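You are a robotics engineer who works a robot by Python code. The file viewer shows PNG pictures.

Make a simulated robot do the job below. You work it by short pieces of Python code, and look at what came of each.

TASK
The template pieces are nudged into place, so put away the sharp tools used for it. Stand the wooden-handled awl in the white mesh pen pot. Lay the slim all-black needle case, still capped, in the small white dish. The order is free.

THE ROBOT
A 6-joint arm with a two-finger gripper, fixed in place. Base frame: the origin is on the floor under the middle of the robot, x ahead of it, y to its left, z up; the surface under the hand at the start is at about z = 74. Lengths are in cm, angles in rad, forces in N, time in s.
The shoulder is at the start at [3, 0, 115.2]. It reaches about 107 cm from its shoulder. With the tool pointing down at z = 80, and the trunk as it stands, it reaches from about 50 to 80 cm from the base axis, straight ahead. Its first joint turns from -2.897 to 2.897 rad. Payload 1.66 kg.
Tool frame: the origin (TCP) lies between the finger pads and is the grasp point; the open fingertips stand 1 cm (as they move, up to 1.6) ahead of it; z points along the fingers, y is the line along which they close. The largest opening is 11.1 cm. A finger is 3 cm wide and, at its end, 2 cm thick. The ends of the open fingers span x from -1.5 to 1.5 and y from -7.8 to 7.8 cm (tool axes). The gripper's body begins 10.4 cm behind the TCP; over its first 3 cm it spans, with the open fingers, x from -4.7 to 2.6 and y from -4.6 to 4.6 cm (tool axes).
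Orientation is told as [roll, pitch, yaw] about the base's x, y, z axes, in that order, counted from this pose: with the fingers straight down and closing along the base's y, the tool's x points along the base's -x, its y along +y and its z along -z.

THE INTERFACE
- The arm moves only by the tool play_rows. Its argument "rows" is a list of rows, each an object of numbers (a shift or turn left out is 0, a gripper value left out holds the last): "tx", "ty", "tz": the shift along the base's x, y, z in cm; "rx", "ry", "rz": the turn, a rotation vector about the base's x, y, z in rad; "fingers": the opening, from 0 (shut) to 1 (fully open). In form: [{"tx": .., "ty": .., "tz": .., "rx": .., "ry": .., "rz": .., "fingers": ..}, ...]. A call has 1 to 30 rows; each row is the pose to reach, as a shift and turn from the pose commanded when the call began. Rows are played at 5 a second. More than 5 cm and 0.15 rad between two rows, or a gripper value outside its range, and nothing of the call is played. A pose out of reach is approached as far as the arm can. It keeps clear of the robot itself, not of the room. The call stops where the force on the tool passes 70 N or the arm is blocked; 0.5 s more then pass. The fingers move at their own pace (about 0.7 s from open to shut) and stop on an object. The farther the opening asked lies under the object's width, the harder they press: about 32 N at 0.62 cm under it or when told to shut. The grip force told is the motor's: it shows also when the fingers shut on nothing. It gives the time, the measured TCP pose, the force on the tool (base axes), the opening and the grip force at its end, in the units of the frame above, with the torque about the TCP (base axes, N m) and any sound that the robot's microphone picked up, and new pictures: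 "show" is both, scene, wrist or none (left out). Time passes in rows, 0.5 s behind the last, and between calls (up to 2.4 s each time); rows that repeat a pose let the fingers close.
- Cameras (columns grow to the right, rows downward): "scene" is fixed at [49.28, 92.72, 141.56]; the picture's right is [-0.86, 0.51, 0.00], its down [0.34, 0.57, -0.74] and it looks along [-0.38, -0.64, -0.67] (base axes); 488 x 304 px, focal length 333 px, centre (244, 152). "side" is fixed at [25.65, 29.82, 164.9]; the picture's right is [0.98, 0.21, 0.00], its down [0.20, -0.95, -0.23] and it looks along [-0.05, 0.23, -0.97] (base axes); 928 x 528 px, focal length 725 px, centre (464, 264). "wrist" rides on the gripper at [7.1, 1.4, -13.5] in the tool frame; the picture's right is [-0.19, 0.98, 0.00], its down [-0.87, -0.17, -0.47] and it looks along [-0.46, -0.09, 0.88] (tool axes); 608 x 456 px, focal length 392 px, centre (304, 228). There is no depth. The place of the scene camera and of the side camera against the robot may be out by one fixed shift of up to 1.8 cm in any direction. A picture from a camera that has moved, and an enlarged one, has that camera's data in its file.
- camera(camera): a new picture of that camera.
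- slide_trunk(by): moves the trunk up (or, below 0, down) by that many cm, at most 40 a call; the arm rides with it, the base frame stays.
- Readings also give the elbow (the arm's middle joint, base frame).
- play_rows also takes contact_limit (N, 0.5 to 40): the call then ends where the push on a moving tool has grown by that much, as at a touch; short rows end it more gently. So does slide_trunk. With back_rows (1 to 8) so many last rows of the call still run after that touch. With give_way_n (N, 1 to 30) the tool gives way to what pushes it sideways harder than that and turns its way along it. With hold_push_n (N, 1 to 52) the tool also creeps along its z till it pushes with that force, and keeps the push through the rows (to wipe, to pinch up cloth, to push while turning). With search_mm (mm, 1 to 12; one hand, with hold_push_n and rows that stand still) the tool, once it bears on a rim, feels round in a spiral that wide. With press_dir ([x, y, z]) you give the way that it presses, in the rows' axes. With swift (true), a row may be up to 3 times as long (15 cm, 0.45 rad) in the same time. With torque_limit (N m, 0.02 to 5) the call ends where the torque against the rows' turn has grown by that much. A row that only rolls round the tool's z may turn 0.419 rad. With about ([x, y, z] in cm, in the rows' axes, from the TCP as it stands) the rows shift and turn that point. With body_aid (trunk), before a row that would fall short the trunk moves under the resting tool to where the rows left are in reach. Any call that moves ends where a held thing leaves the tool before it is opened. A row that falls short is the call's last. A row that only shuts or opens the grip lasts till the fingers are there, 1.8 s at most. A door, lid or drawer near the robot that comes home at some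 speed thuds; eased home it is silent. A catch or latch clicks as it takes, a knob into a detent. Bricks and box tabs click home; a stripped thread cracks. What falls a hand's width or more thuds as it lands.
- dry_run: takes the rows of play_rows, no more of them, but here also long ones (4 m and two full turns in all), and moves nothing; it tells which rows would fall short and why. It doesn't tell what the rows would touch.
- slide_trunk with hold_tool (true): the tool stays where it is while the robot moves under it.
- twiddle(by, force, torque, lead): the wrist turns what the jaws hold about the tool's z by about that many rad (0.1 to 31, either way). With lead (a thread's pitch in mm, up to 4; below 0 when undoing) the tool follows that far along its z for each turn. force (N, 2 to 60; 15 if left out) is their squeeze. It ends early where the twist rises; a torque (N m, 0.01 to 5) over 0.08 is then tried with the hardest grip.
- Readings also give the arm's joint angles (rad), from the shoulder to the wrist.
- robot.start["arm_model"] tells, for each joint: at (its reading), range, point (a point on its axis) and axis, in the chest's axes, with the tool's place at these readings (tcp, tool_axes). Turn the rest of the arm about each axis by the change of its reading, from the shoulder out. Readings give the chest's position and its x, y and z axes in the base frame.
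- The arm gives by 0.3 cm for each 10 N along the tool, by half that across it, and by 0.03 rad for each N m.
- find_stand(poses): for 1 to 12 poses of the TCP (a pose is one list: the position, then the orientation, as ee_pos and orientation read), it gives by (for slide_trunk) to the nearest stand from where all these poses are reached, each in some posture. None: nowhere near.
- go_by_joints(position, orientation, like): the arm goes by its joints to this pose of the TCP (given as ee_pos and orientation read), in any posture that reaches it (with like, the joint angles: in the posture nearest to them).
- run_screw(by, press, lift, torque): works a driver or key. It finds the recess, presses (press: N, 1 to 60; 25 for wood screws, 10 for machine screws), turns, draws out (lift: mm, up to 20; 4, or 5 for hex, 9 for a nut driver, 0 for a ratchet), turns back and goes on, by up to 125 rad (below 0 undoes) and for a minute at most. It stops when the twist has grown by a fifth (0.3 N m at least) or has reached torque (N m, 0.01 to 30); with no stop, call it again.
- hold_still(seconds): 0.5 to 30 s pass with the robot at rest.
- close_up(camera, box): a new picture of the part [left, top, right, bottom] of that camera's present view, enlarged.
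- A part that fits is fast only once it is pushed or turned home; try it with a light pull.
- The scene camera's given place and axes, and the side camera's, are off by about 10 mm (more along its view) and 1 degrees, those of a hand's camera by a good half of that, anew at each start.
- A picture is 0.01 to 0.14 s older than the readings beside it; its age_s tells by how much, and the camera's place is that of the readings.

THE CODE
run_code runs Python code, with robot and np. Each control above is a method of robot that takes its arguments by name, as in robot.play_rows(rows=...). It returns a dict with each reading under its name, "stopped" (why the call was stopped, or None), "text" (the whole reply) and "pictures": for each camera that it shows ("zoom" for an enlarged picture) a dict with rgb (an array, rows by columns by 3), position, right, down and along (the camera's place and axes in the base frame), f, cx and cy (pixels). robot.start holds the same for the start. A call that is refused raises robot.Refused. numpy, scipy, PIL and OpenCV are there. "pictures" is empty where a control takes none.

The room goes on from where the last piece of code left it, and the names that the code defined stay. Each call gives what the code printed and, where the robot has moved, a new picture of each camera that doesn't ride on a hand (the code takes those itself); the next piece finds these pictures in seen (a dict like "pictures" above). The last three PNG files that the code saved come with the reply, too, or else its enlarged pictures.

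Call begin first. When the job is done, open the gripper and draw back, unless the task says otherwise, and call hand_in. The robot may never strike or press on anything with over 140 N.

Request:
begin()

```text
The code runs in /workdir/runs/start0.
time: 0.0
ee_pos: [20.32, 27.96, 110.85]
orientation: [-0.002, -0.001, 0.0]
ft_force: [0.3, -0.7, -0.1]
moment: [-0.02, 0.0, -0.01]
finger_gap: 11.07
gripper_force: 0.1
joint angles: [-1.014, -0.208, 0.0, 2.051, 0.0, 1.571, 1.014]
elbow: [-1.02, -6.32, 151.78]
trunk travel left (down, up): [-15.0, 44.0]
chest position: [0.01, 0.06, 115.33]
chest axes: [[1.0, -0.0002, 0.0], [0.0002, 1.0, 0.0], [0.0, 0.0, 1.0]]
at 0 s; pictures: scene, side
```

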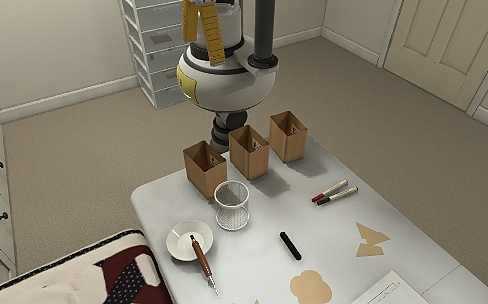

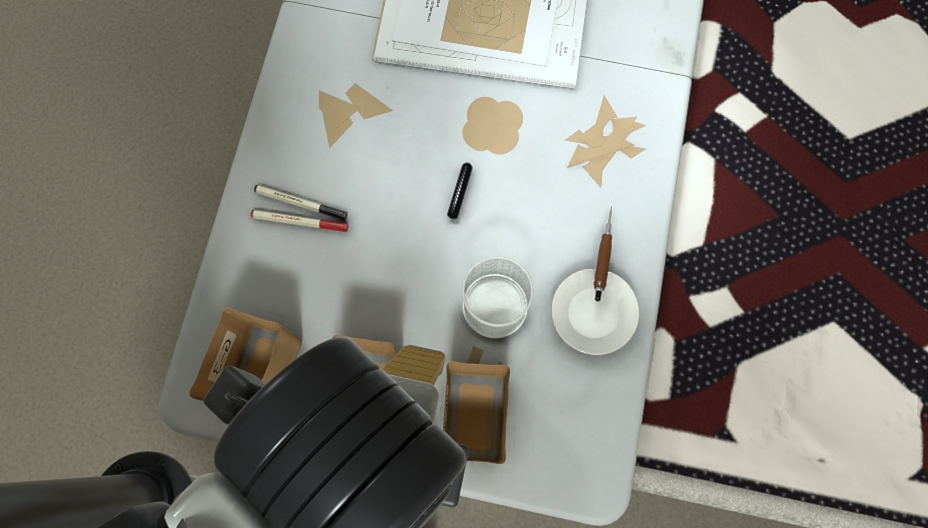

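```python
import json
print({k:(v if k not in('pictures',) else None) for k,v in robot.start.items()})
from PIL import Image
def save(p,name):
    Image.fromarray(np.asarray(p['rgb']).astype('uint8')).save(name)
r=robot.close_up(camera='side',box=[420,140,680,380]); z1=r['pictures']['zoom']; save(z1,'a.png')
r=robot.close_up(camera='scene',box=[150,160,330,304]); z2=r['pictures']['zoom']; save(z2,'b.png')
r=robot.camera(camera='wrist'); print(r['text']); w=r['pictures']['wrist']; save(w,'c.png')
print({k:v for k,v in w.items() if k!='rgb'})
print({k:v for k,v in z1.items() if k!='rgb'})
```

```text
{'stopped': None, 'text': 'time: 0.0\nee_pos: [20.32, 27.96, 110.85]\norientation: [-0.002, -0.001, 0.0]\nft_force: [0.3, -0.7, -0.1]\nmoment: [-0.02, 0.0, -0.01]\nfinger_gap: 11.07\ngripper_force: 0.1\njoint angles: [-1.014, -0.208, 0.0, 2.051, 0.0, 1.571, 1.014]\nelbow: [-1.02, -6.32, 151.78]\ntrunk travel left (down, up): [-15.0, 44.0]\nchest position: [0.01, 0.06, 115.33]\nchest axes: [[1.0, -0.0002, 0.0], [0.0002, 1.0, 0.0], [0.0, 0.0, 1.0]]', 'time': 0.0, 'ee_pos': [20.32, 27.96, 110.85], 'orientation': [-0.002, -0.001, 0.0], 'ft_force': [0.3, -0.7, -0.1], 'moment': [-0.02, 0.0, -0.01], 'finger_gap': 11.07, 'gripper_force': 0.1, 'joint angles': [-1.014, -0.208, 0.0, 2.051, 0.0, 1.571, 1.014], 'elbow': [-1.02, -6.32, 151.78], 'trunk travel left (down, up)': [-15.0, 44.0], 'chest position': [0.01, 0.06, 115.33], 'chest axes': [[1.0, -0.0002, 0.0], [0.0002, 1.0, 0.0], [0.0, 0.0, 1.0]], 'pictures': None, 'arm_model': {'at': [-1.01439, -0.20735, 0.0, 2.05163, 0.0, 1.5708, 1.01456], 'range': [[-2.86234, 2.86234], [-0.90757, 1.46608], [0.0, 0.0], [0.48869, 2.9147], [-2.86234, 2.86234], [-2.00713, 2.00713], [-3.00197, 3.00197]], 'point': [[3.0, 0.0, -16.75], [3.0, 0.0, 0.0], [1.78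, -1.96, 10.99], [-1.07, -6.55, 36.64], [15.11, 19.47, 20.65], [20.4, 27.96, 20.65], [20.4, 27.96, 14.15]], 'axis': [[0.0, 0.0, -1.0], [0.0, 0.0, 0.0], [0.0, 0.0, 0.0], [0.0, 0.0, 0.0], [0.5282, 0.8491, 0.0], [-0.8491, 0.5282, 0.0], [0.0001, 0.0, -1.0]], 'slides': [False, False, False, False, False, False, False], 'tcp': [20.4, 27.96, -4.33], 'tool_axes': [[-1.0, 0.0002, -0.0001], [0.0002, 1.0, 0.0], [0.0001, 0.0, -1.0]]}}
taken
{'position': array([ 13.21,  29.34, 124.48]), 'right': array([1.901e-01, 9.817e-01, 8.000e-04]), 'down': array([ 0.8653, -0.168 ,  0.4722]), 'along': array([ 0.4637, -0.0891, -0.8815]), 'f': 392.3, 'cx': 304.0, 'cy': 228.0, 'age_s': 0.041}
{'position': array([ 25.65,  29.82, 164.9 ]), 'right': array([0.9783, 0.2071, 0.    ]), 'down': array([ 0.2014, -0.9511, -0.2344]), 'along': array([-0.0486,  0.2293, -0.9721]), 'f': 1595.7, 'cx': 274.8, 'cy': 272.8, 'age_s': 0.094}
at 0 s; pictures: a.png, b.png, c.png
```

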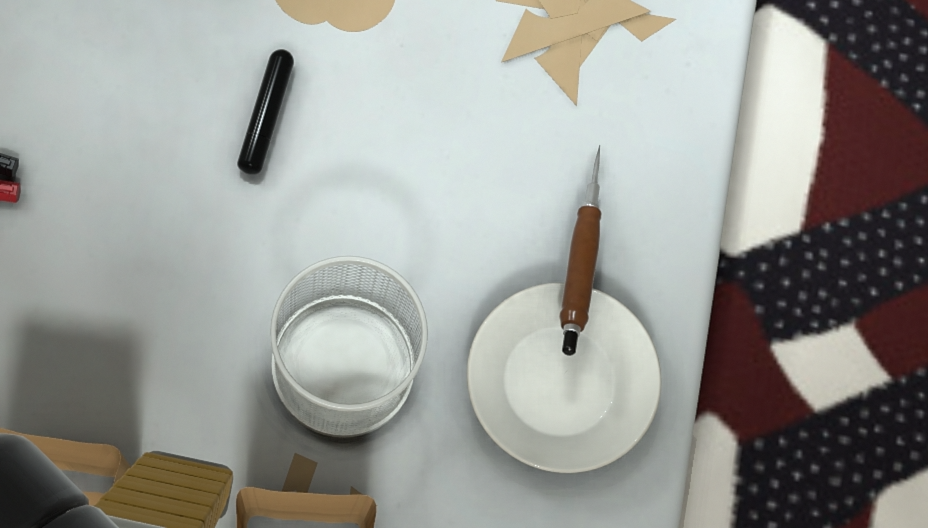

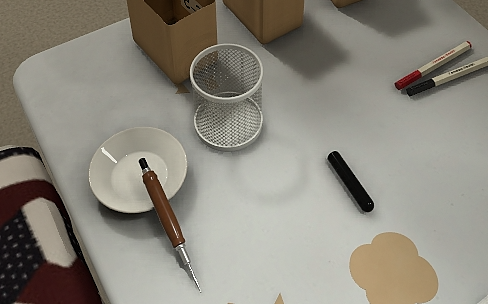

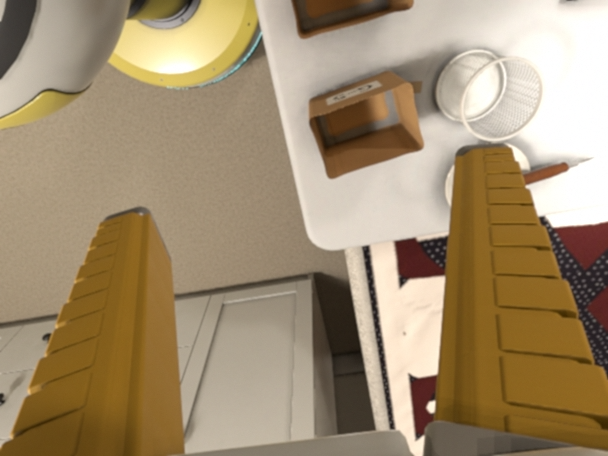

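```python
def ray(p,u,v):
    d=np.array(p['along'])+np.array(p['right'])*(u-p['cx'])/p['f']+np.array(p['down'])*(v-p['cy'])/p['f']
    return np.array(p['position'],float), d/np.linalg.norm(d)
def atz(p,u,v,z):
    o,d=ray(p,u,v); return o+d*(z-o[2])/d[2]
def tri(*obs):
    A=np.zeros((3,3));b=np.zeros(3)
    rs=[ray(*o) for o in obs]
    for o,d in rs:
        M=np.eye(3)-np.outer(d,d);A+=M;b+=M@o
    X=np.linalg.solve(A,b)
    return X.round(2),[round(float(np.linalg.norm(np.cross(X-o,d))),2) for o,d in rs]
def proj(p,X):
    v=np.array(X)-np.array(p['position']); z=v@p['along']
    return np.array([p['cx']+p['f']*(v@p['right'])/z, p['cy']+p['f']*(v@p['down'])/z])
print('tip',tri((z1,600,145),(z2,200,292),(w,592,158)))
print('butt',tri((z1,569,352),(z2,142,160)))
print('ferr',tri((z1,590,206),(z2,179,246),(w,568,165)))
print('case a',tri((z1,283,52),(z2,369,210)))
print('case b',tri((z1,248,172),(z2,332,154)))
print('pot top',tri((z1,349,333),(z2,227,72),(w,501,98)))
print('pot bot',tri((z1,343,366),(z2,229,124),(w,472,87)))
print('dish',tri((z1,564,377),(z2,138,169)))
print('dish b',tri((z1,559,381),(z2,139,178)))
```

```text
tip (array([37.86, 63.83, 73.19]), [0.93, 0.12, 1.03])
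butt (array([37.79, 49.59, 77.35]), [0.5, 0.5])
ferr (array([37.63, 59.49, 74.92]), [1.01, 0.29, 1.29])
case a (array([18.53, 65.19, 73.32]), [0.18, 0.18])
case b (array([17.91, 57.35, 73.25]), [0.33, 0.33])
pot top (array([25.27, 47.48, 82.03]), [0.91, 0.23, 1.12])
pot bot (array([25.44, 47.65, 72.98]), [1.04, 0.12, 1.16])
dish (array([38.14, 48.68, 74.73]), [0.49, 0.49])
dish b (array([38.19, 48.71, 73.05]), [0.44, 0.44])
at 0 s; pictures: none, as the robot has not moved
```

```python
from scipy.spatial.transform import Rotation as Rot
R0=np.diag([-1.,1,-1])
def RM(o): return Rot.from_euler('xyz',o).as_matrix()@R0
def ORI(R): return Rot.from_matrix(R@R0.T).as_euler('xyz')
S={'last':robot.start}
def cur():
    r=S['last']; return np.array(r['ee_pos'],float),RM(r['orientation'])
def mkrows(p,R,step=3.0,rstep=0.1,fingers=None,hold=1,frm=None):
    p0,Ra=cur() if frm is None else frm
    d=np.array(p,float)-p0; rv=Rot.from_matrix(R@Ra.T).as_rotvec()
    n=int(max(1,np.ceil(np.linalg.norm(d)/step),np.ceil(np.linalg.norm(rv)/rstep)))
    rows=[]
    for i in list(range(1,n+1))+[n]*hold:
        t=i/n; row=dict(tx=d[0]*t,ty=d[1]*t,tz=d[2]*t,rx=rv[0]*t,ry=rv[1]*t,rz=rv[2]*t)
        row={k:float(v) for k,v in row.items()}
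        if fingers is not None: row['fingers']=float(fingers)
        rows.append(row)
    return rows
def brief(r):
    print({k:r.get(k) for k in('time','stopped','ee_pos','orientation','ft_force','moment','finger_gap','gripper_force','joint angles')})
    for l in r['text'].split('\n'):
        if not any(l.startswith(k) for k in('time','ee_pos','orientation','ft_force','moment','finger_gap','gripper_force','joint angles','elbow','trunk travel','chest')): print('  >',l)
def move(p,R=None,step=3.0,rstep=0.1,fingers=None,hold=1,**kw):
    if R is None: R=cur()[1]
    rows=mkrows(p,R,step,rstep,fingers,hold)
    assert len(rows)<=30,len(rows)
    r=robot.play_rows(rows=rows,**kw); S['last']=r; brief(r); return r
def dry(p,R):
    rows=mkrows(p,R,4,0.14,hold=0)
    r=robot.dry_run(rows=rows); print(r['text'])
def snap(name=None,cam='wrist'):
    p=robot.camera(camera=cam)['pictures'][cam]; p['tcp']=cur()
    if name: save(p,name)
    return p
def zoom(cam,box,name=None):
    p=robot.close_up(camera=cam,box=box)['pictures']['zoom']; p['tcp']=cur()
    if name: save(p,name)
    return p
w['tcp']=cur()
Rt=RM([0,0,np.pi/2])
dry([33,52,100],Rt)
dry([30,55,98],RM([0,0,0]))
```

```text
every row is in reach
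every row is in reach
at 0 s; pictures: scene, side
```

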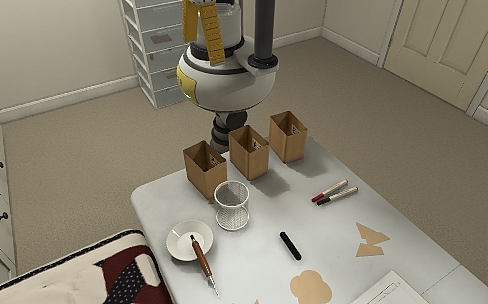

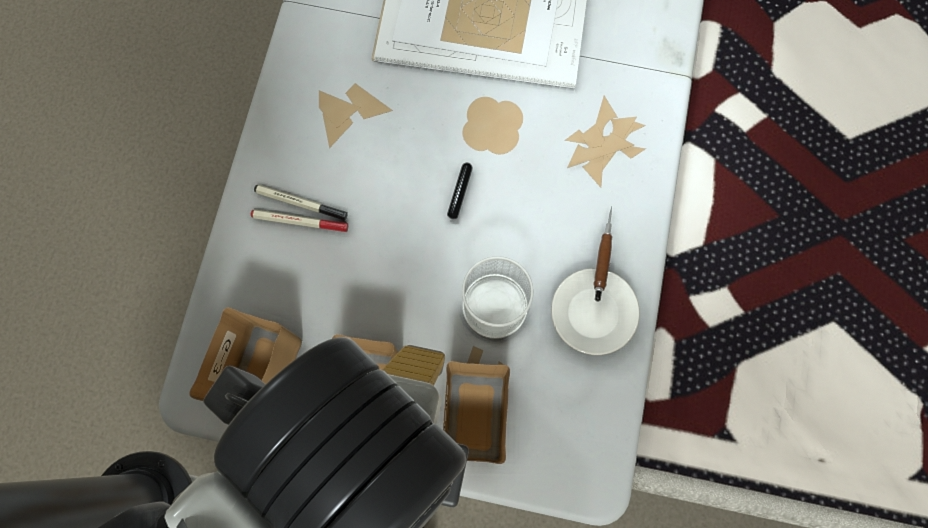

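```python
move([26,50,100],RM([0,0,0]),hold=2)
w1=snap('a.png')
move([33,48,98],RM([0,0,np.pi/2]),hold=2)
w2=snap('b.png')
```

```text
{'time': 2.4, 'stopped': None, 'ee_pos': [26.02, 49.88, 100.05], 'orientation': [-0.004, -0.001, 0.0], 'ft_force': [-0.3, 0.7, -0.1], 'moment': [0.03, 0.03, 0.02], 'finger_gap': 11.07, 'gripper_force': 0.2, 'joint angles': [-1.14, 0.527, 0.0, 2.283, 0.0, 1.573, 1.14]}
  > mean force: [-0.03, 0.6, -0.41]
  > joints allow a turn about the tool's z of: [1.745, -4.014]
{'time': 6.0, 'stopped': None, 'ee_pos': [33.13, 48.22, 98.01], 'orientation': [0.003, -0.003, 1.574], 'ft_force': [0.5, -0.5, 0.7], 'moment': [-0.02, 0.02, -0.01], 'finger_gap': 11.07, 'gripper_force': 0.2, 'joint angles': [-1.011, 0.599, 0.0, 2.307, 0.003, 1.571, -0.562]}
  > mean force: [0.13, -0.34, 0.08]
  > joints allow a turn about the tool's z of: [3.491, -2.443]
at 6 s; pictures: scene, side, a.png, b.png
```

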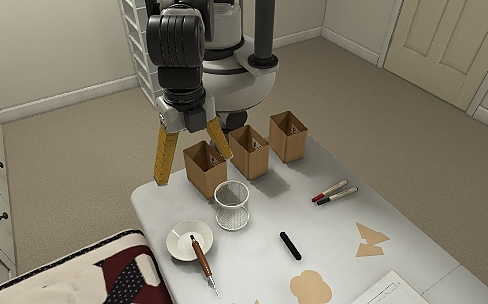

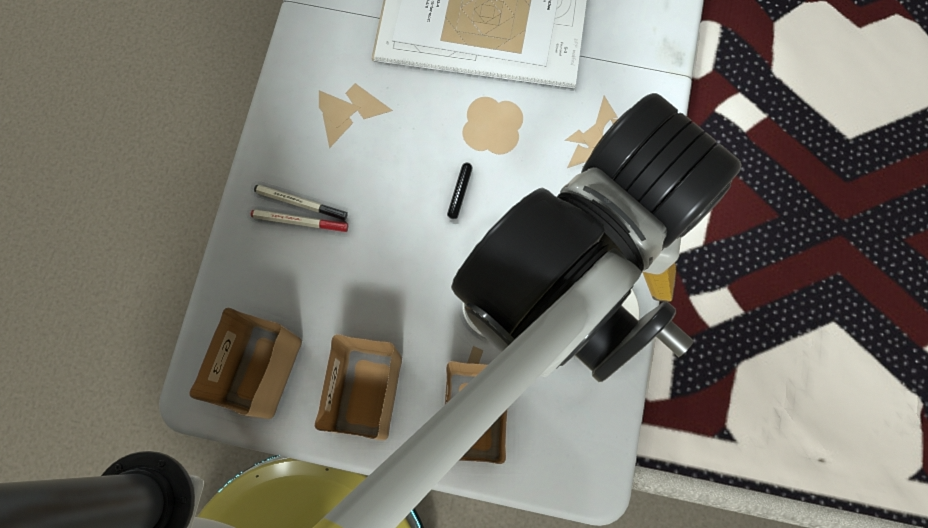

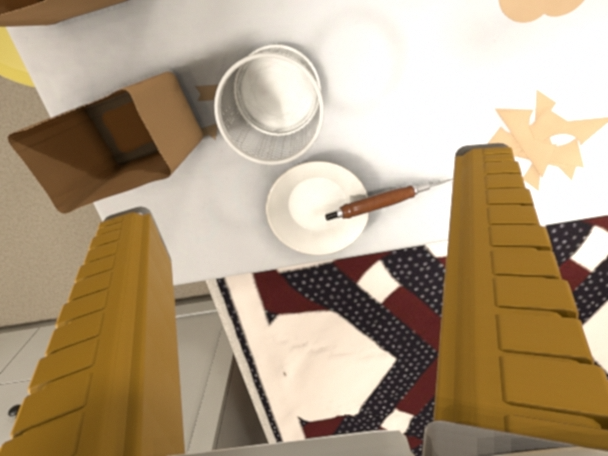

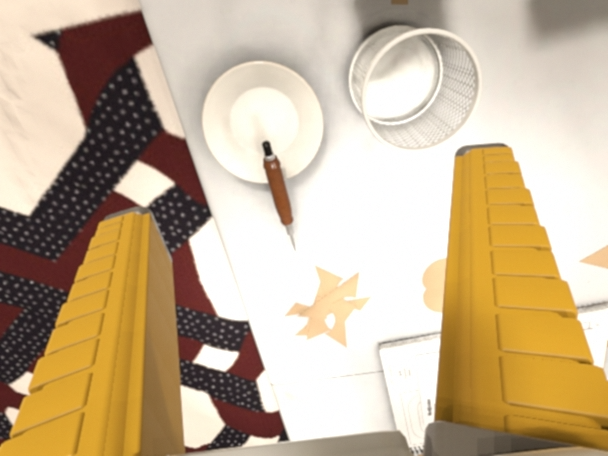

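```python
w2a=zoom('wrist',[180,40,480,265],'a.png')
w2b=zoom('wrist',[230,190,430,340],'b.png')
w2c=zoom('wrist',[320,10,520,160],'c.png')
print(w2a['rgb'].shape,{k:v for k,v in w2a.items() if k not in('rgb','tcp')})
```

```text
(456, 608, 3) {'position': array([ 31.6 ,  40.97, 111.47]), 'right': array([-0.9825,  0.1863,  0.0034]), 'down': array([0.1657, 0.865 , 0.4736]), 'along': array([ 0.0854,  0.4659, -0.8807]), 'f': 795.1, 'cx': 251.3, 'cy': 381.0, 'age_s': 0.024}
at 6 s; pictures: a.png, b.png, c.png
```

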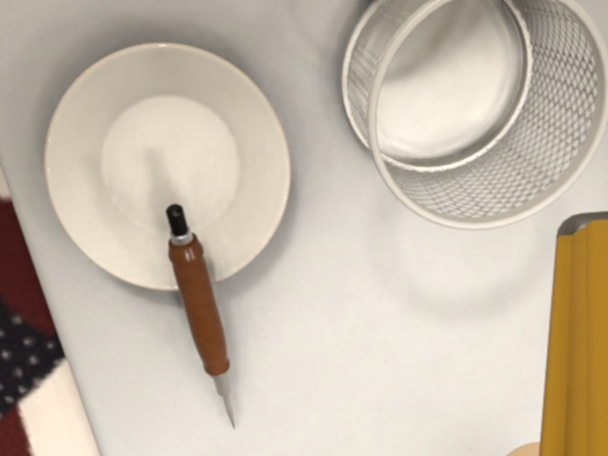

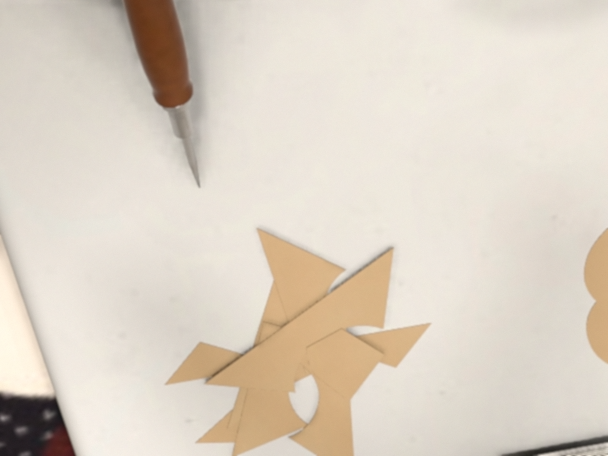

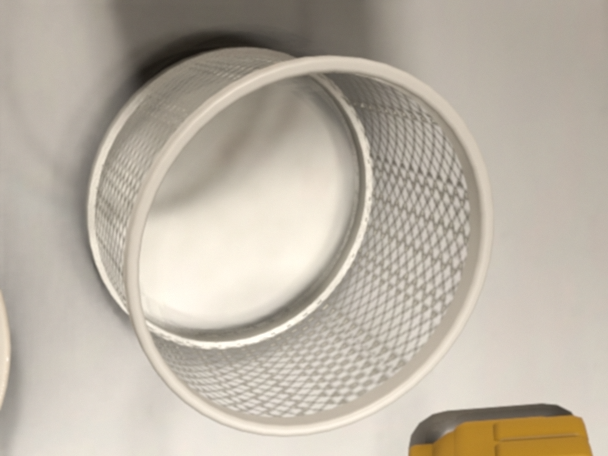

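```python
move([30,58,94],RM([0,0,0]),hold=2)
w3=snap()
def boxfor(p,X,wd):
    u,v=proj(p,X); h=wd*0.75
    l=int(np.clip(u-wd/2,0,608-wd)); t=int(np.clip(v-h/2,0,456-h))
    return [l,t,int(l+wd),int(t+h)]
w3a=zoom('wrist',boxfor(w3,[38,59,75],280),'a.png')
move([34,62,94],RM([0,0,-np.pi/2]),hold=2)
w4=snap('b.png')
w4a=zoom('wrist',boxfor(w4,[38,59,75],320),'c.png')
```

```text
{'time': 9.7, 'stopped': None, 'ee_pos': [29.87, 57.8, 93.99], 'orientation': [0.004, 0.005, -0.004], 'ft_force': [-0.4, 0.2, 0.5], 'moment': [0.01, 0.02, -0.02], 'finger_gap': 11.07, 'gripper_force': 0.4, 'joint angles': [-1.133, 0.813, 0.0, 2.26, 0.005, 1.571, 1.138]}
  > mean force: [0.07, 0.28, 0.12]
  > joints allow a turn about the tool's z of: [1.745, -4.014]
{'time': 13.4, 'stopped': None, 'ee_pos': [33.98, 62.17, 93.91], 'orientation': [-0.001, -0.005, -1.568], 'ft_force': [0.5, 0.3, 0.4], 'moment': [0.04, 0.0, 0.01], 'finger_gap': 11.07, 'gripper_force': 0.0, 'joint angles': [-1.108, 0.942, 0.0, 2.129, 0.0, 1.576, 2.677]}
  > mean force: [-0.11, 0.13, -0.06]
  > joints allow a turn about the tool's z of: [0.175, -5.585]
at 13 s; pictures: scene, side, a.png, b.png, c.png
```

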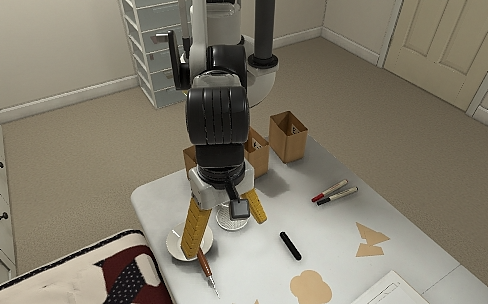

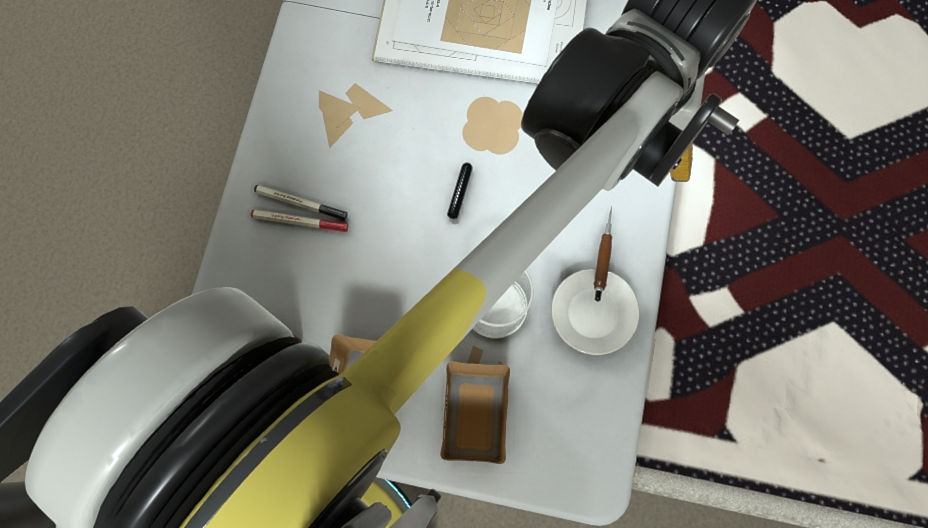

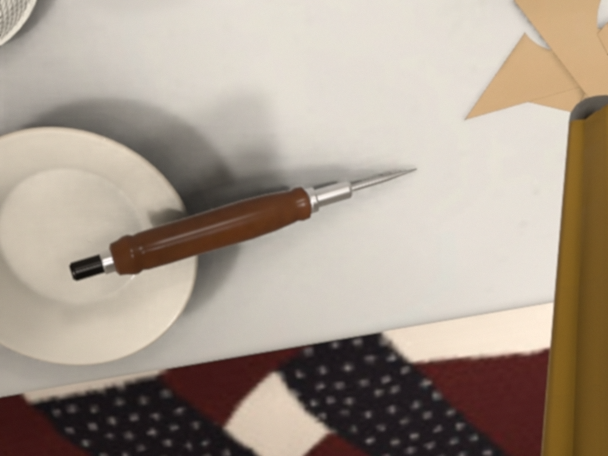

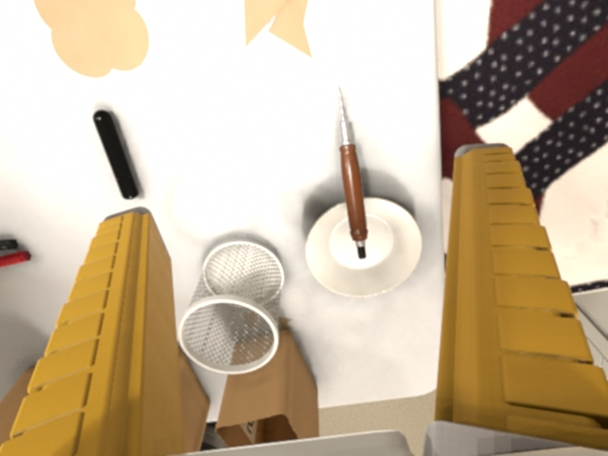

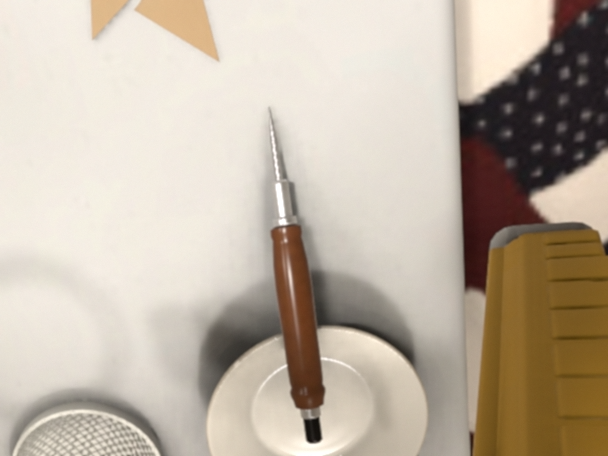

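```python
w4b=zoom('wrist',[160,190,440,400],'a.png')
w4c=zoom('wrist',[60,10,340,220],'b.png')
move([22,56,94],RM([0,0,0]),hold=2)
w5=snap('c.png')
```

```text
{'time': 17.1, 'stopped': None, 'ee_pos': [22.1, 55.91, 94.02], 'orientation': [0.002, 0.007, 0.0], 'ft_force': [0.6, 0.2, -0.7], 'moment': [-0.01, 0.03, -0.01], 'finger_gap': 11.07, 'gripper_force': 0.0, 'joint angles': [-1.239, 0.719, 0.0, 2.354, 0.009, 1.573, 1.239]}
  > mean force: [-0.15, -0.08, -0.05]
  > joints allow a turn about the tool's z of: [1.745, -4.189]
at 17 s; pictures: scene, side, a.png, b.png, c.png
```

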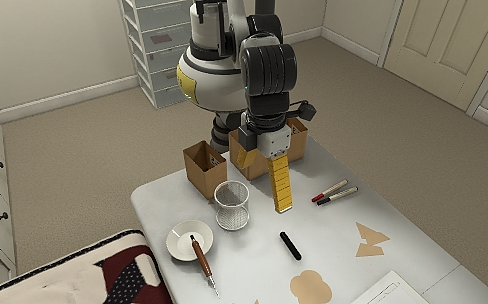

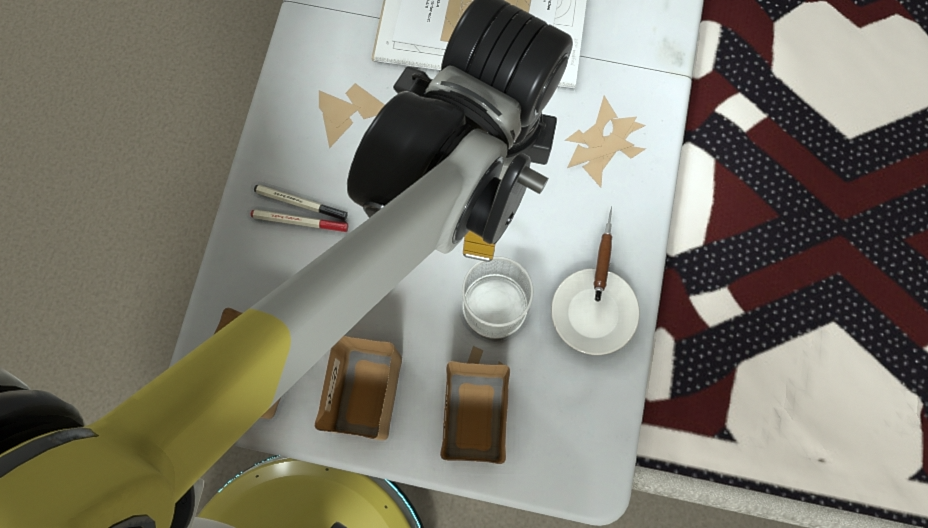

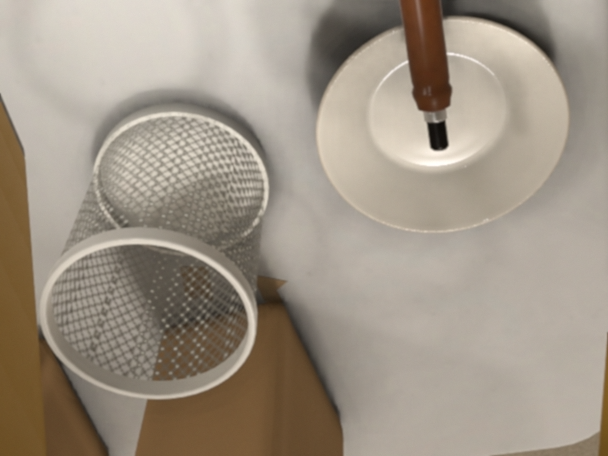

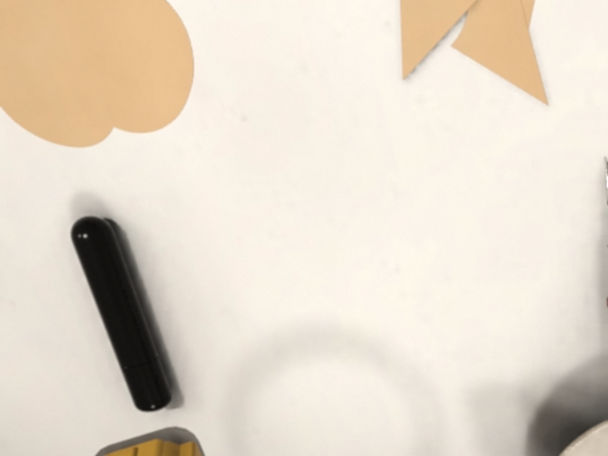

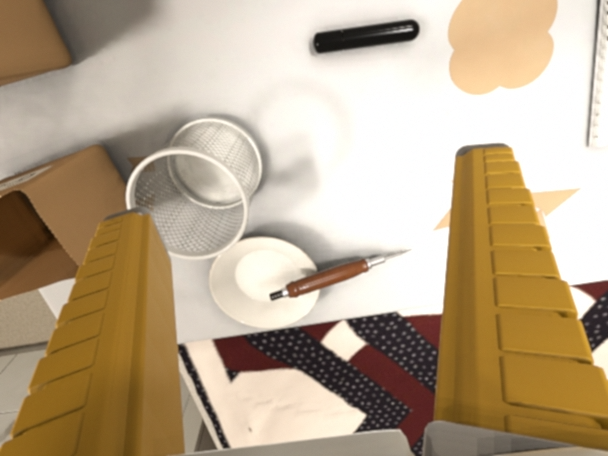

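```python
w5a=zoom('wrist',[290,0,490,150],'a.png')
w5b=zoom('wrist',[200,170,460,365],'b.png')
w5c=zoom('wrist',[100,110,310,268],'c.png')
```

```text
at 17 s; pictures: a.png, b.png, c.png
```

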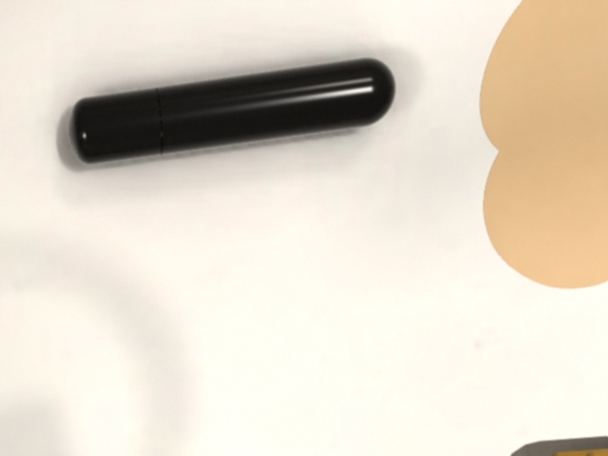

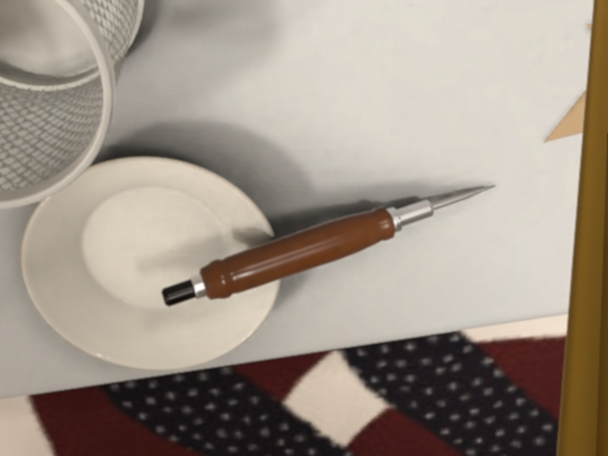

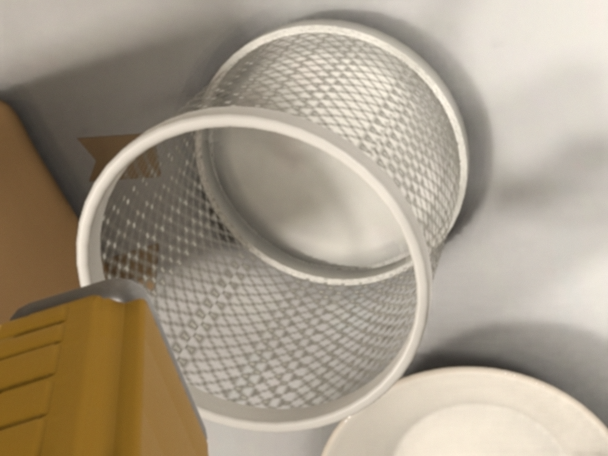

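```python
from scipy.optimize import least_squares
obs={
'tip':[(w2a,234,428),(w2b,199.5,187.5),(w3a,416.5,169),(w4a,268.5,106),(w5b,495.5,185.5),(w,592,158)],
'pap1':[(w2b,257,227),(w3a,464.5,120),(w4a,219.5,61.5),(w4c,548.5,105.5),(w5b,543.5,142.5),(w1,486,142)][:5],
'pap2':[(w2b,393,246),(w4a,93,40),(w4c,404,80),(w1,496,109)],
'notch':[(w4c,114,127),(w5a,499,151)],
'woodF':[(w2a,217,371),(w2b,174,100),(w3a,307,201.5),(w4a,286.5,229),(w5b,390.5,222)],
'woodB':[(w2a,183,240),(w3a,114,257.5),(w4a,309,404),(w4b,433.5,106),(w5b,205,283)],
'butt':[(w2a,174.5,211),(w3a,72,271),(w4a,314,439),(w4b,439,146),(w5b,166,297)],
'caseR':[(w4c,91,236),(w5a,362,91)],
'caseC':[(w4c,152,397),(w5a,78,131)],
}
def corr(p,c):
    # c: 3 shift (tool frame), 3 rot (tool frame)
    t,R=p['tcp']; dR=R@Rot.from_rotvec(c[3:6]).as_matrix()@R.T
    q=dict(p); q['position']=np.array(p['position'])+R@c[:3]
    for k in('right','down','along'): q[k]=dR@np.array(p[k])
    return q
names=list(obs)
X0=[tri(*obs[n])[0] for n in names]
for n in names: print(n,tri(*obs[n]))
def res(x):
    c=x[:6]; out=list(c[:3]/0.5)+list(c[3:]/0.01)
    for i,n in enumerate(names):
        X=x[6+3*i:9+3*i]
        sig=0.05 if n in('tip','pap1','pap2','notch') else 0.12
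        for p,u,v in obs[n]:
            q=corr(p,c); dist=np.linalg.norm(X-q['position'])
            out+=list((proj(q,X)-[u,v])/p['f']*dist/sig)
    return np.array(out)
s=least_squares(res,np.r_[np.zeros(6),np.ravel(X0)],loss='soft_l1')
C=s.x[:6]; print(C.round(4)); P={n:s.x[6+3*i:9+3*i] for i,n in enumerate(names)}
for n in names: print(n,tri(*[(corr(p,C),u,v) for p,u,v in obs[n]]))
cov=np.linalg.inv(s.jac.T@s.jac); print(np.sqrt(np.diag(cov))[:12].round(3))
```

```text
tip (array([37.  , 64.14, 73.34]), [0.26, 0.23, 0.08, 0.28, 0.24, 0.21])
pap1 (array([35.36, 66.32, 73.21]), [0.35, 0.13, 0.15, 0.16, 0.22])
pap2 (array([30.34, 68.19, 73.28]), [0.37, 0.15, 0.16, 0.24])
notch (array([19.33, 68.73, 73.21]), [0.1, 0.1])
woodF (array([36.88, 59.3 , 75.16]), [0.13, 0.15, 0.15, 0.32, 0.2])
woodB (array([36.82, 51.47, 77.39]), [0.26, 0.21, 0.14, 0.14, 0.2])
butt (array([36.78, 49.91, 78.02]), [0.24, 0.24, 0.15, 0.14, 0.18])
caseR (array([17.16, 65.17, 73.91]), [0.05, 0.05])
caseC (array([16.66, 58.09, 73.54]), [0.08, 0.08])
[-0.5028 -0.3487  0.1886 -0.003   0.004  -0.0009]
tip (array([36.98, 63.83, 73.84]), [0.07, 0.07, 0.1, 0.09, 0.13, 0.06])
pap1 (array([35.25, 65.96, 73.91]), [0.12, 0.1, 0.07, 0.05, 0.1])
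pap2 (array([30.37, 67.78, 73.99]), [0.15, 0.01, 0.03, 0.13])
notch (array([19.55, 68.29, 73.85]), [0.01, 0.01])
woodF (array([36.82, 59.12, 75.8 ]), [0.05, 0.04, 0.15, 0.09, 0.06])
woodB (array([36.67, 51.51, 77.99]), [0.05, 0.18, 0.08, 0.06, 0.07])
butt (array([36.63, 50.  , 78.6 ]), [0.09, 0.22, 0.09, 0.07, 0.04])
caseR (array([17.44, 64.81, 74.52]), [0.04, 0.04])
caseC (array([16.94, 57.9 , 74.11]), [0.17, 0.17])
[0.243 0.146 0.55  0.003 0.006 0.004 0.075 0.098 0.646 0.066 0.081 0.642]
at 17 s; pictures: none, as the robot has not moved
```

```python
def fitcirc(ob,x0):
    def f(x):
        o=[]
        for p,pts in ob:
            q=corr(p,C)
            for u,v in pts:
                X=atz(q,u,v,x[2]); o.append(np.hypot(X[0]-x[0],X[1]-x[1])-x[3])
        return o
    s=least_squares(f,x0); return s.x.round(2),np.abs(s.fun).max().round(2)
rim=[(w2c,[(330,57),(493,230),(290,435),(125,270),(180,125),(440,105),(440,360),(175,385)]),
(w4b,[(40,308),(150,229),(257,315),(160,398),(75,252),(230,265),(225,378),(80,372)]),
(w5c,[(78,255),(240,107),(432,285),(280,431),(130,147),(370,165),(390,385)])]
print('pot rim outer',fitcirc(rim,[25,47,83,4]))
bot=[(w2c,[(87,210),(240,47),(130,110),(110,292)]),(w4b,[(270,185),(175,106),(93,170),(235,128)]),(w5c,[(320,20),(468,170),(420,65),(235,55)])]
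print('pot bot outer',fitcirc(bot,[25,47,74.3,4]))
dr=[(w2a,[(45,165),(160,43),(291,170),(165,290),(80,78),(255,88),(80,250),(255,255)]),
(w4b,[(317,130),(569,118),(440,232),(470,17),(360,48),(535,190),(355,205)]),
(w5b,[(21,258),(140,156),(279,265),(160,368),(235,187),(60,330)])]
print('dish rim',fitcirc(dr,[37,49,76,5.5]))
db=[(w2a,[(103,163),(170,95),(239,163)]),(w4b,[(369,115),(508,105),(435,169)]),(w5b,[(81,245),(150,187),(130,303)])]
print('dish floor',fitcirc(db,[37,49,74.5,3]))
ax=P['tip']-P['butt']; print(np.linalg.norm(ax),ax/np.linalg.norm(ax),np.degrees(np.arcsin(ax[2]/np.linalg.norm(ax))))
for n in('woodF','woodB'): print(n,np.linalg.norm(P['tip']-P[n]))
q=corr(w5a,C)
for uv in[(71,132),(395,88),(230,75),(237,143),(160,88),(163,155)]: print(uv,atz(q,*uv,74.7).round(2))
q=corr(w4c,C)
for uv in[(88,216),(154,411),(103,320),(143,310)]: print(uv,atz(q,*uv,74.7).round(2))
q=corr(w3a,C)
for uv in[(200,212),(210,252)]: print(uv,atz(q,*uv,77).round(2))
```

```text
pot rim outer (array([24.82, 47.5 , 83.28,  4.07]), np.float64(0.23))
pot bot outer (array([24.78, 47.51, 74.38,  4.03]), np.float64(0.15))
dish rim (array([36.97, 49.14, 76.11,  5.35]), np.float64(0.11))
dish floor (array([37.  , 49.12, 74.55,  3.1 ]), np.float64(0.15))
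14.629649011508508 [ 0.02402251  0.94391131 -0.3293241 ] -19.22775618758255
woodF 5.115889225020055
woodB 13.010211010601559
(71, 132) [16.99 57.57 74.7 ]
(395, 88) [17.53 65.54 74.7 ]
(230, 75) [16.49 61.6  74.7 ]
(237, 143) [18.02 61.59 74.7 ]
(160, 88) [16.45 59.88 74.7 ]
(163, 155) [17.94 59.74 74.7 ]
(88, 216) [17.72 65.58 74.7 ]
(154, 411) [17.02 57.63 74.7 ]
(103, 320) [16.58 61.71 74.7 ]
(143, 310) [18.3  61.79 74.7 ]
(200, 212) [35.83 54.86 77.  ]
(210, 252) [37.59 54.88 77.  ]
at 17 s; pictures: none, as the robot has not moved
```

```python
sd=robot.start['pictures']['side']; sc=robot.start['pictures']['scene']
q1=corr(w1,C); q0=corr(w,C)
print(tri((q1,171,174),(sd,509,367),(sc,204,172),(q0,423,148)))
print(tri((q1,62,212),(sd,505,463),(sc,183,149),(q0,330,178)))
a=(P['tip']-P['butt']); a/=np.linalg.norm(a)
h=np.array([a[0],a[1],0]); h/=np.linalg.norm(h)
def toolR(theta,h):
    z=h*np.sin(theta)+np.array([0,0,-np.cos(theta)]); x=h*np.cos(theta)+np.array([0,0,np.sin(theta)])
    return np.c_[x,np.cross(z,x),z]
Rg=toolR(np.radians(38),h)
up=np.array([0,0,1.])-a*a[2]; up/=np.linalg.norm(up)
G=P['tip']-a*11.9+up*0.75
print(G,ORI(Rg))
Rp=toolR(np.radians(-19),h)
print(robot.find_stand(poses=[list(G)+list(ORI(Rg)),list(G+[0,0,15])+list(ORI(Rg)),[24.8,45,86]+list(ORI(Rp)),[24.8,45,100]+list(ORI(Rp))])['text'])
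dry(G+[0,0,10],Rg); dry(G,Rg); dry([24.8,45,86],Rp); dry([24.8,45,100],Rp)
```

```text
(array([28.32, 38.72, 83.55]), [0.43, 0.66, 0.09, 0.67])
(array([29.7 , 28.56, 83.75]), [0.32, 0.85, 0.18, 0.6])
[36.70641896 52.84998032 78.42239481] [ 0.          0.66322512 -1.5962408 ]
by: -10.0
every row is in reach
would fall short: row 13 (row 13: joint 3 at its end (1 is at the shoulder); short by 0.9 cm and 0.07 rad; the last pose is in reach with the trunk moved by -5.0 cm; with body_aid the robot looks for a place from which the rows are in reach)
every row is in reach
every row is in reach
at 17 s; pictures: scene, side
```

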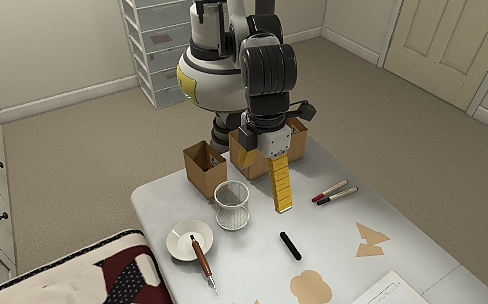

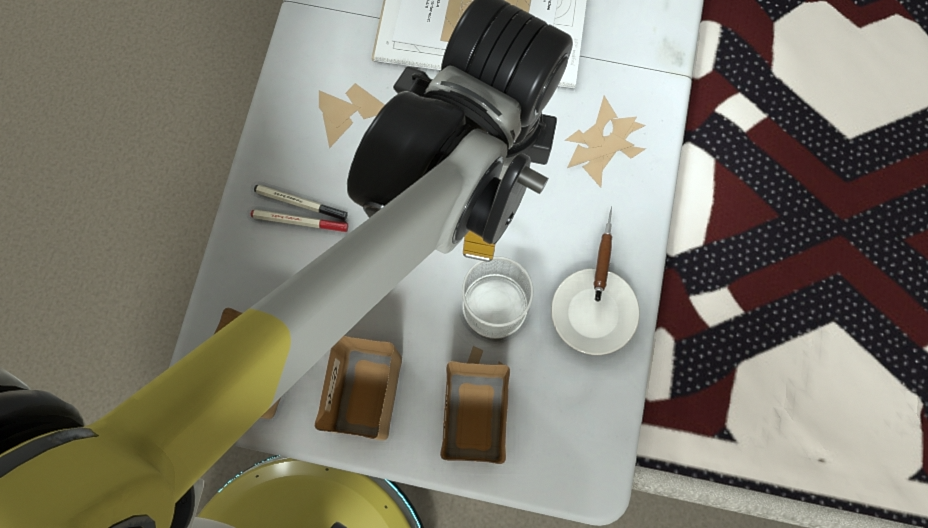

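```python
for uv in[(165,425),(300,462),(450,495),(620,525)]: print('table edge',atz(sd,*uv,73.5).round(1))
for uv in[(255,0),(280,120),(305,230)]: print('table edge w',atz(q0,*uv,73.9).round(1))
for z in(92,98):
    print(z,[atz(q0,*uv,z).round(1) for uv in[(130,15),(100,72),(50,113),(0,130)]])
zoom('scene',[150,20,330,180],'a.png');
```

```text
table edge [-10.7  23.8  73.5]
table edge [ 6.7 23.  73.5]
table edge [25.4 23.  73.5]
table edge [45.9 23.9 73.5]
table edge w [10.8 24.2 73.9]
table edge w [24.2 24.  73.9]
table edge w [40.3 24.2 73.9]
92 [array([11. , 16.8, 92. ]), array([14.2, 13. , 92. ]), array([16.3,  7.8, 92. ]), array([16.8,  3.1, 92. ])]
98 [array([11.5, 19.1, 98. ]), array([14.1, 16. , 98. ]), array([15.9, 11.7, 98. ]), array([16.3,  7.9, 98. ])]
at 17 s; pictures: a.png
```

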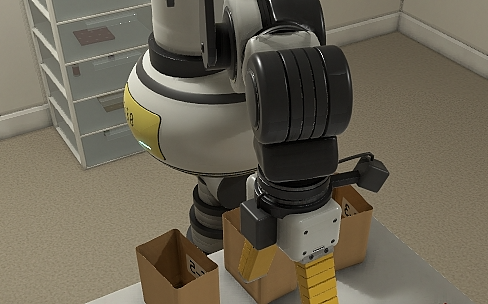

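```python
r=robot.slide_trunk(by=-10,hold_tool=True); S['last']=r; brief(r)
dry([34,56,95],toolR(0,h))
move([34,56,95],toolR(0,h),fingers=0.4)
dry(G+[0,0,9],Rg)
move(G+[0,0,9],Rg,step=2,rstep=0.07,hold=2)
w6=snap('a.png')
```

```text
{'time': 19.3, 'stopped': None, 'ee_pos': [22.07, 55.87, 94.09], 'orientation': [0.002, 0.007, -0.002], 'ft_force': [-0.1, 0.1, -0.6], 'moment': [0.02, -0.03, 0.0], 'finger_gap': 11.07, 'gripper_force': 0.1, 'joint angles': [-1.239, 0.552, 0.0, 2.117, 0.009, 1.573, 1.241]}
every row is in reach
{'time': 23.1, 'stopped': None, 'ee_pos': [33.92, 56.15, 94.95], 'orientation': [-0.002, 0.0, -1.597], 'ft_force': [-0.4, 0.0, 0.6], 'moment': [0.03, 0.0, -0.01], 'finger_gap': 4.5, 'gripper_force': 1.4, 'joint angles': [-1.066, 0.656, 0.0, 2.016, 0.002, 1.571, 2.663]}
  > joints allow a turn about the tool's z of: [0.349, -5.585]
every row is in reach
{'time': 25.6, 'stopped': None, 'ee_pos': [36.78, 52.6, 87.38], 'orientation': [0.005, 0.662, -1.594], 'ft_force': [0.5, -0.1, -0.3], 'moment': [-0.01, -0.01, 0.0], 'finger_gap': 4.5, 'gripper_force': 1.9, 'joint angles': [-0.841, 0.6, 0.0, 2.567, 0.466, 1.079, 2.318]}
  > mean force: [0.02, -0.08, 0.06]
  > joints allow a turn about the tool's z of: [0.698, -5.236]
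at 26 s; pictures: scene, side, a.png
```

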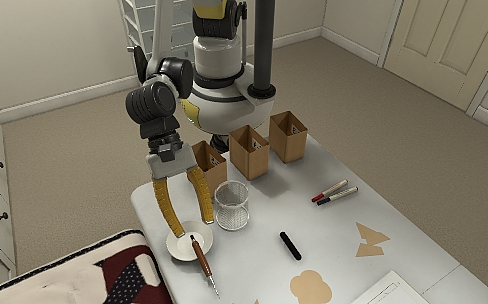

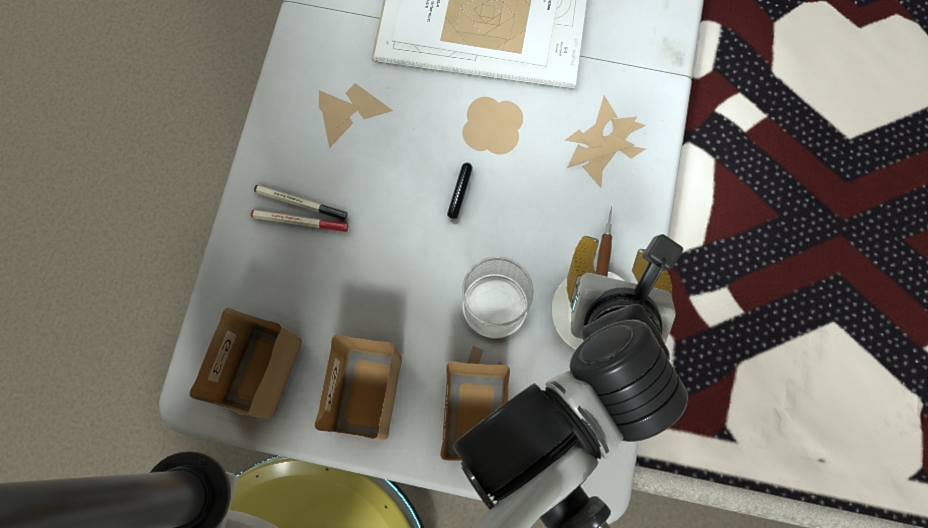

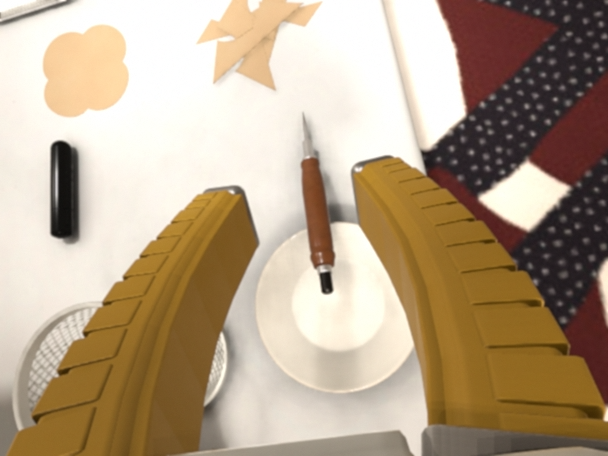

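```python
w6a=zoom('wrist',[160,70,480,310],'a.png')
def fing(f,n=5,**kw):
    r=robot.play_rows(rows=[{'fingers':float(f)}]*n,**kw); S['last']=r; brief(r); return r
fing(0.15)
w7=snap('b.png')
s7=zoom('scene',[130,140,270,270],'c.png')
```

```text
{'time': 27.2, 'stopped': None, 'ee_pos': [36.78, 52.61, 87.38], 'orientation': [0.005, 0.662, -1.594], 'ft_force': [0.4, -0.2, 0.9], 'moment': [-0.01, -0.02, 0.01], 'finger_gap': 1.75, 'gripper_force': 2.3, 'joint angles': [-0.841, 0.6, 0.0, 2.566, 0.466, 1.08, 2.32]}
  > mean force: [0.1, 0.06, -0.05]
  > joints allow a turn about the tool's z of: [0.698, -5.236]
at 27 s; pictures: scene, side, a.png, b.png, c.png
```

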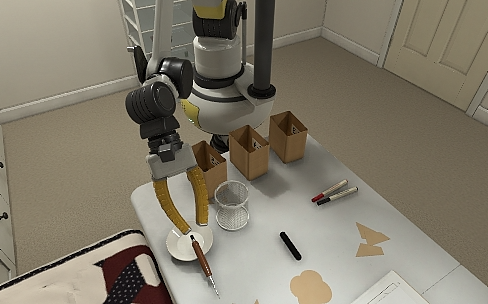

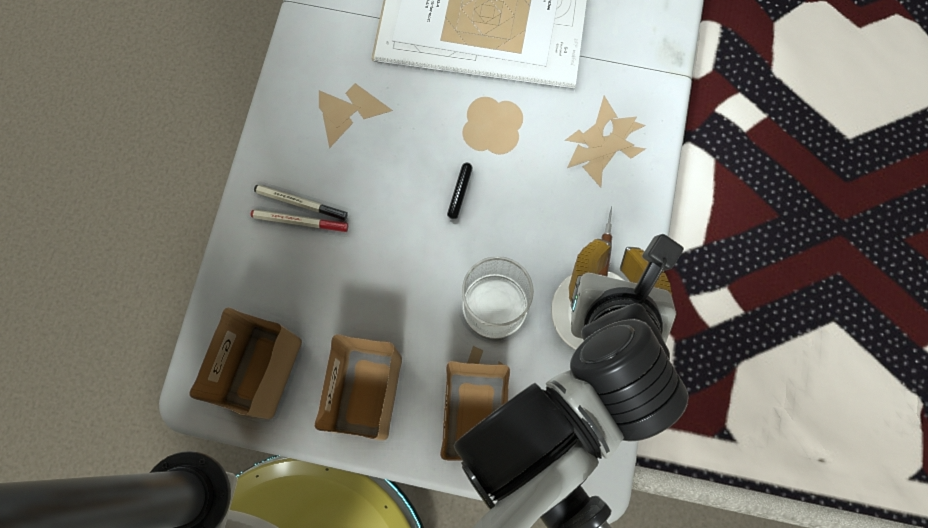

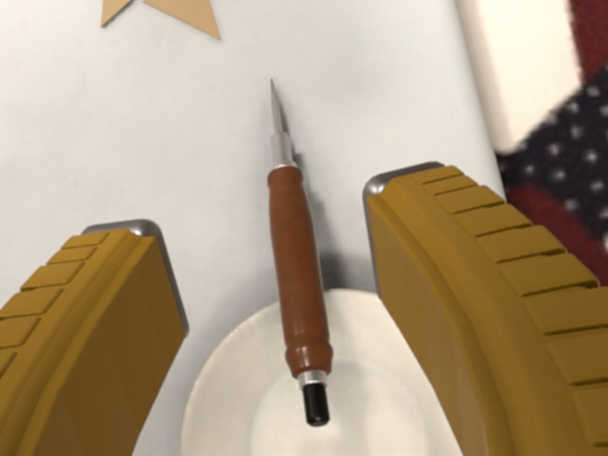

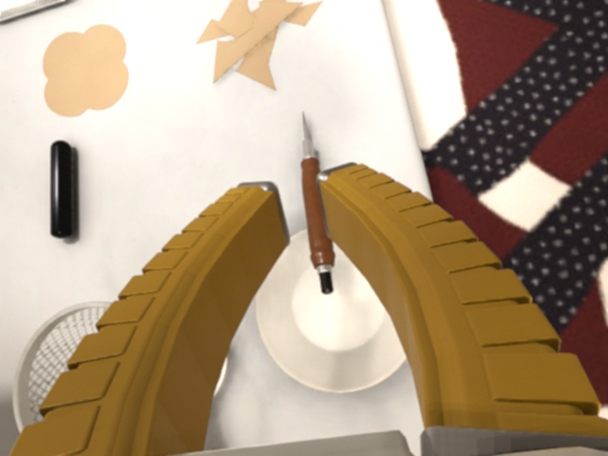

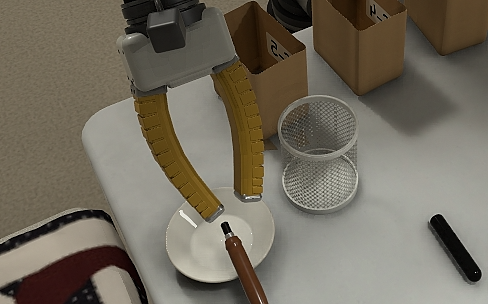

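```python
obs['tip'].append((w6a,271.5,78)); obs['pap1'].append((w6a,220.5,40)); obs['pap2'].append((w6a,102,27.5))
obs['woodF'].append((w6a,285,173)); obs['woodB'].append((w6a,311,367)); obs['butt'].append((w6a,317.5,417))
obs['notch'].append((w6,87,108)); obs['caseR'].append((w6,61,151)); obs['caseC'].append((w6,61,230))
X0=[P[n] for n in names]
s=least_squares(res,np.r_[C,np.ravel(X0)],loss='soft_l1')
C=s.x[:6]; print(C.round(4)); P={n:s.x[6+3*i:9+3*i] for i,n in enumerate(names)}
for n in names: print(n,tri(*[(corr(p,C),u,v) for p,u,v in obs[n]]))
cov=np.linalg.inv(s.jac.T@s.jac); print(np.sqrt(np.diag(cov))[:12].round(3))
def intool(p,u,v,axis,val):
    q=corr(p,C); o,d=ray(q,u,v); t,R=p['tcp']; o=R.T@(o-t); d=R.T@d
    return (o+d*(val-o[axis])/d[axis]).round(2)
for uv in[(273,184),(271,193),(235,232),(190,300),(160,380),(319,174),(322,184),(370,225),(410,290),(437,370)]: print('top',uv,intool(w7,*uv,0,1.3))
for uv in[(289,241),(255,295),(225,355),(205,430),(329,235),(370,285),(405,350),(422,425)]: print('low',uv,intool(w7,*uv,0,-1.3))
```

```text
[-4.588e-01 -1.932e-01 -1.345e-01 -1.000e-04  6.000e-03  2.700e-03]
tip (array([37.06, 63.89, 73.81]), [0.07, 0.07, 0.1, 0.09, 0.14, 0.06, 0.05])
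pap1 (array([35.31, 66.03, 73.88]), [0.12, 0.11, 0.07, 0.06, 0.13, 0.02])
pap2 (array([30.39, 67.9 , 73.88]), [0.14, 0.04, 0.03, 0.16, 0.07])
notch (array([19.48, 68.43, 73.86]), [0.03, 0.02, 0.03])
woodF (array([36.89, 59.13, 75.76]), [0.07, 0.06, 0.17, 0.06, 0.05, 0.09])
woodB (array([36.68, 51.5 , 78.09]), [0.01, 0.22, 0.08, 0.06, 0.08, 0.12])
butt (array([36.64, 49.96, 78.68]), [0.06, 0.25, 0.09, 0.08, 0.06, 0.05])
caseR (array([17.32, 64.91, 74.43]), [0.11, 0.08, 0.09])
caseC (array([16.93, 58.11, 74.48]), [0.13, 0.3, 0.19])
[0.2   0.092 0.13  0.002 0.005 0.003 0.046 0.074 0.11  0.042 0.065 0.085]
top (273, 184) [ 1.3  -1.04  0.92]
top (271, 193) [ 1.3  -1.05  0.01]
top (235, 232) [ 1.3  -2.   -2.71]
top (190, 300) [ 1.3  -2.61 -5.96]
top (160, 380) [ 1.3  -2.55 -8.37]
top (319, 174) [1.3  0.81 1.09]
top (322, 184) [ 1.3   0.88 -0.02]
top (370, 225) [ 1.3   2.1  -3.76]
top (410, 290) [ 1.3   2.48 -6.87]
top (437, 370) [ 1.3   2.41 -9.  ]
low (289, 241) [-1.3  -0.95  0.83]
low (255, 295) [-1.3  -2.04 -2.59]
low (225, 355) [-1.3  -2.63 -5.25]
low (205, 430) [-1.3  -2.68 -7.59]
low (329, 235) [-1.3   0.76  0.76]
low (370, 285) [-1.3   1.91 -3.04]
low (405, 350) [-1.3   2.38 -6.01]
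low (422, 425) [-1.3   2.26 -8.14]
at 27 s; pictures: none, as the robot has not moved
```

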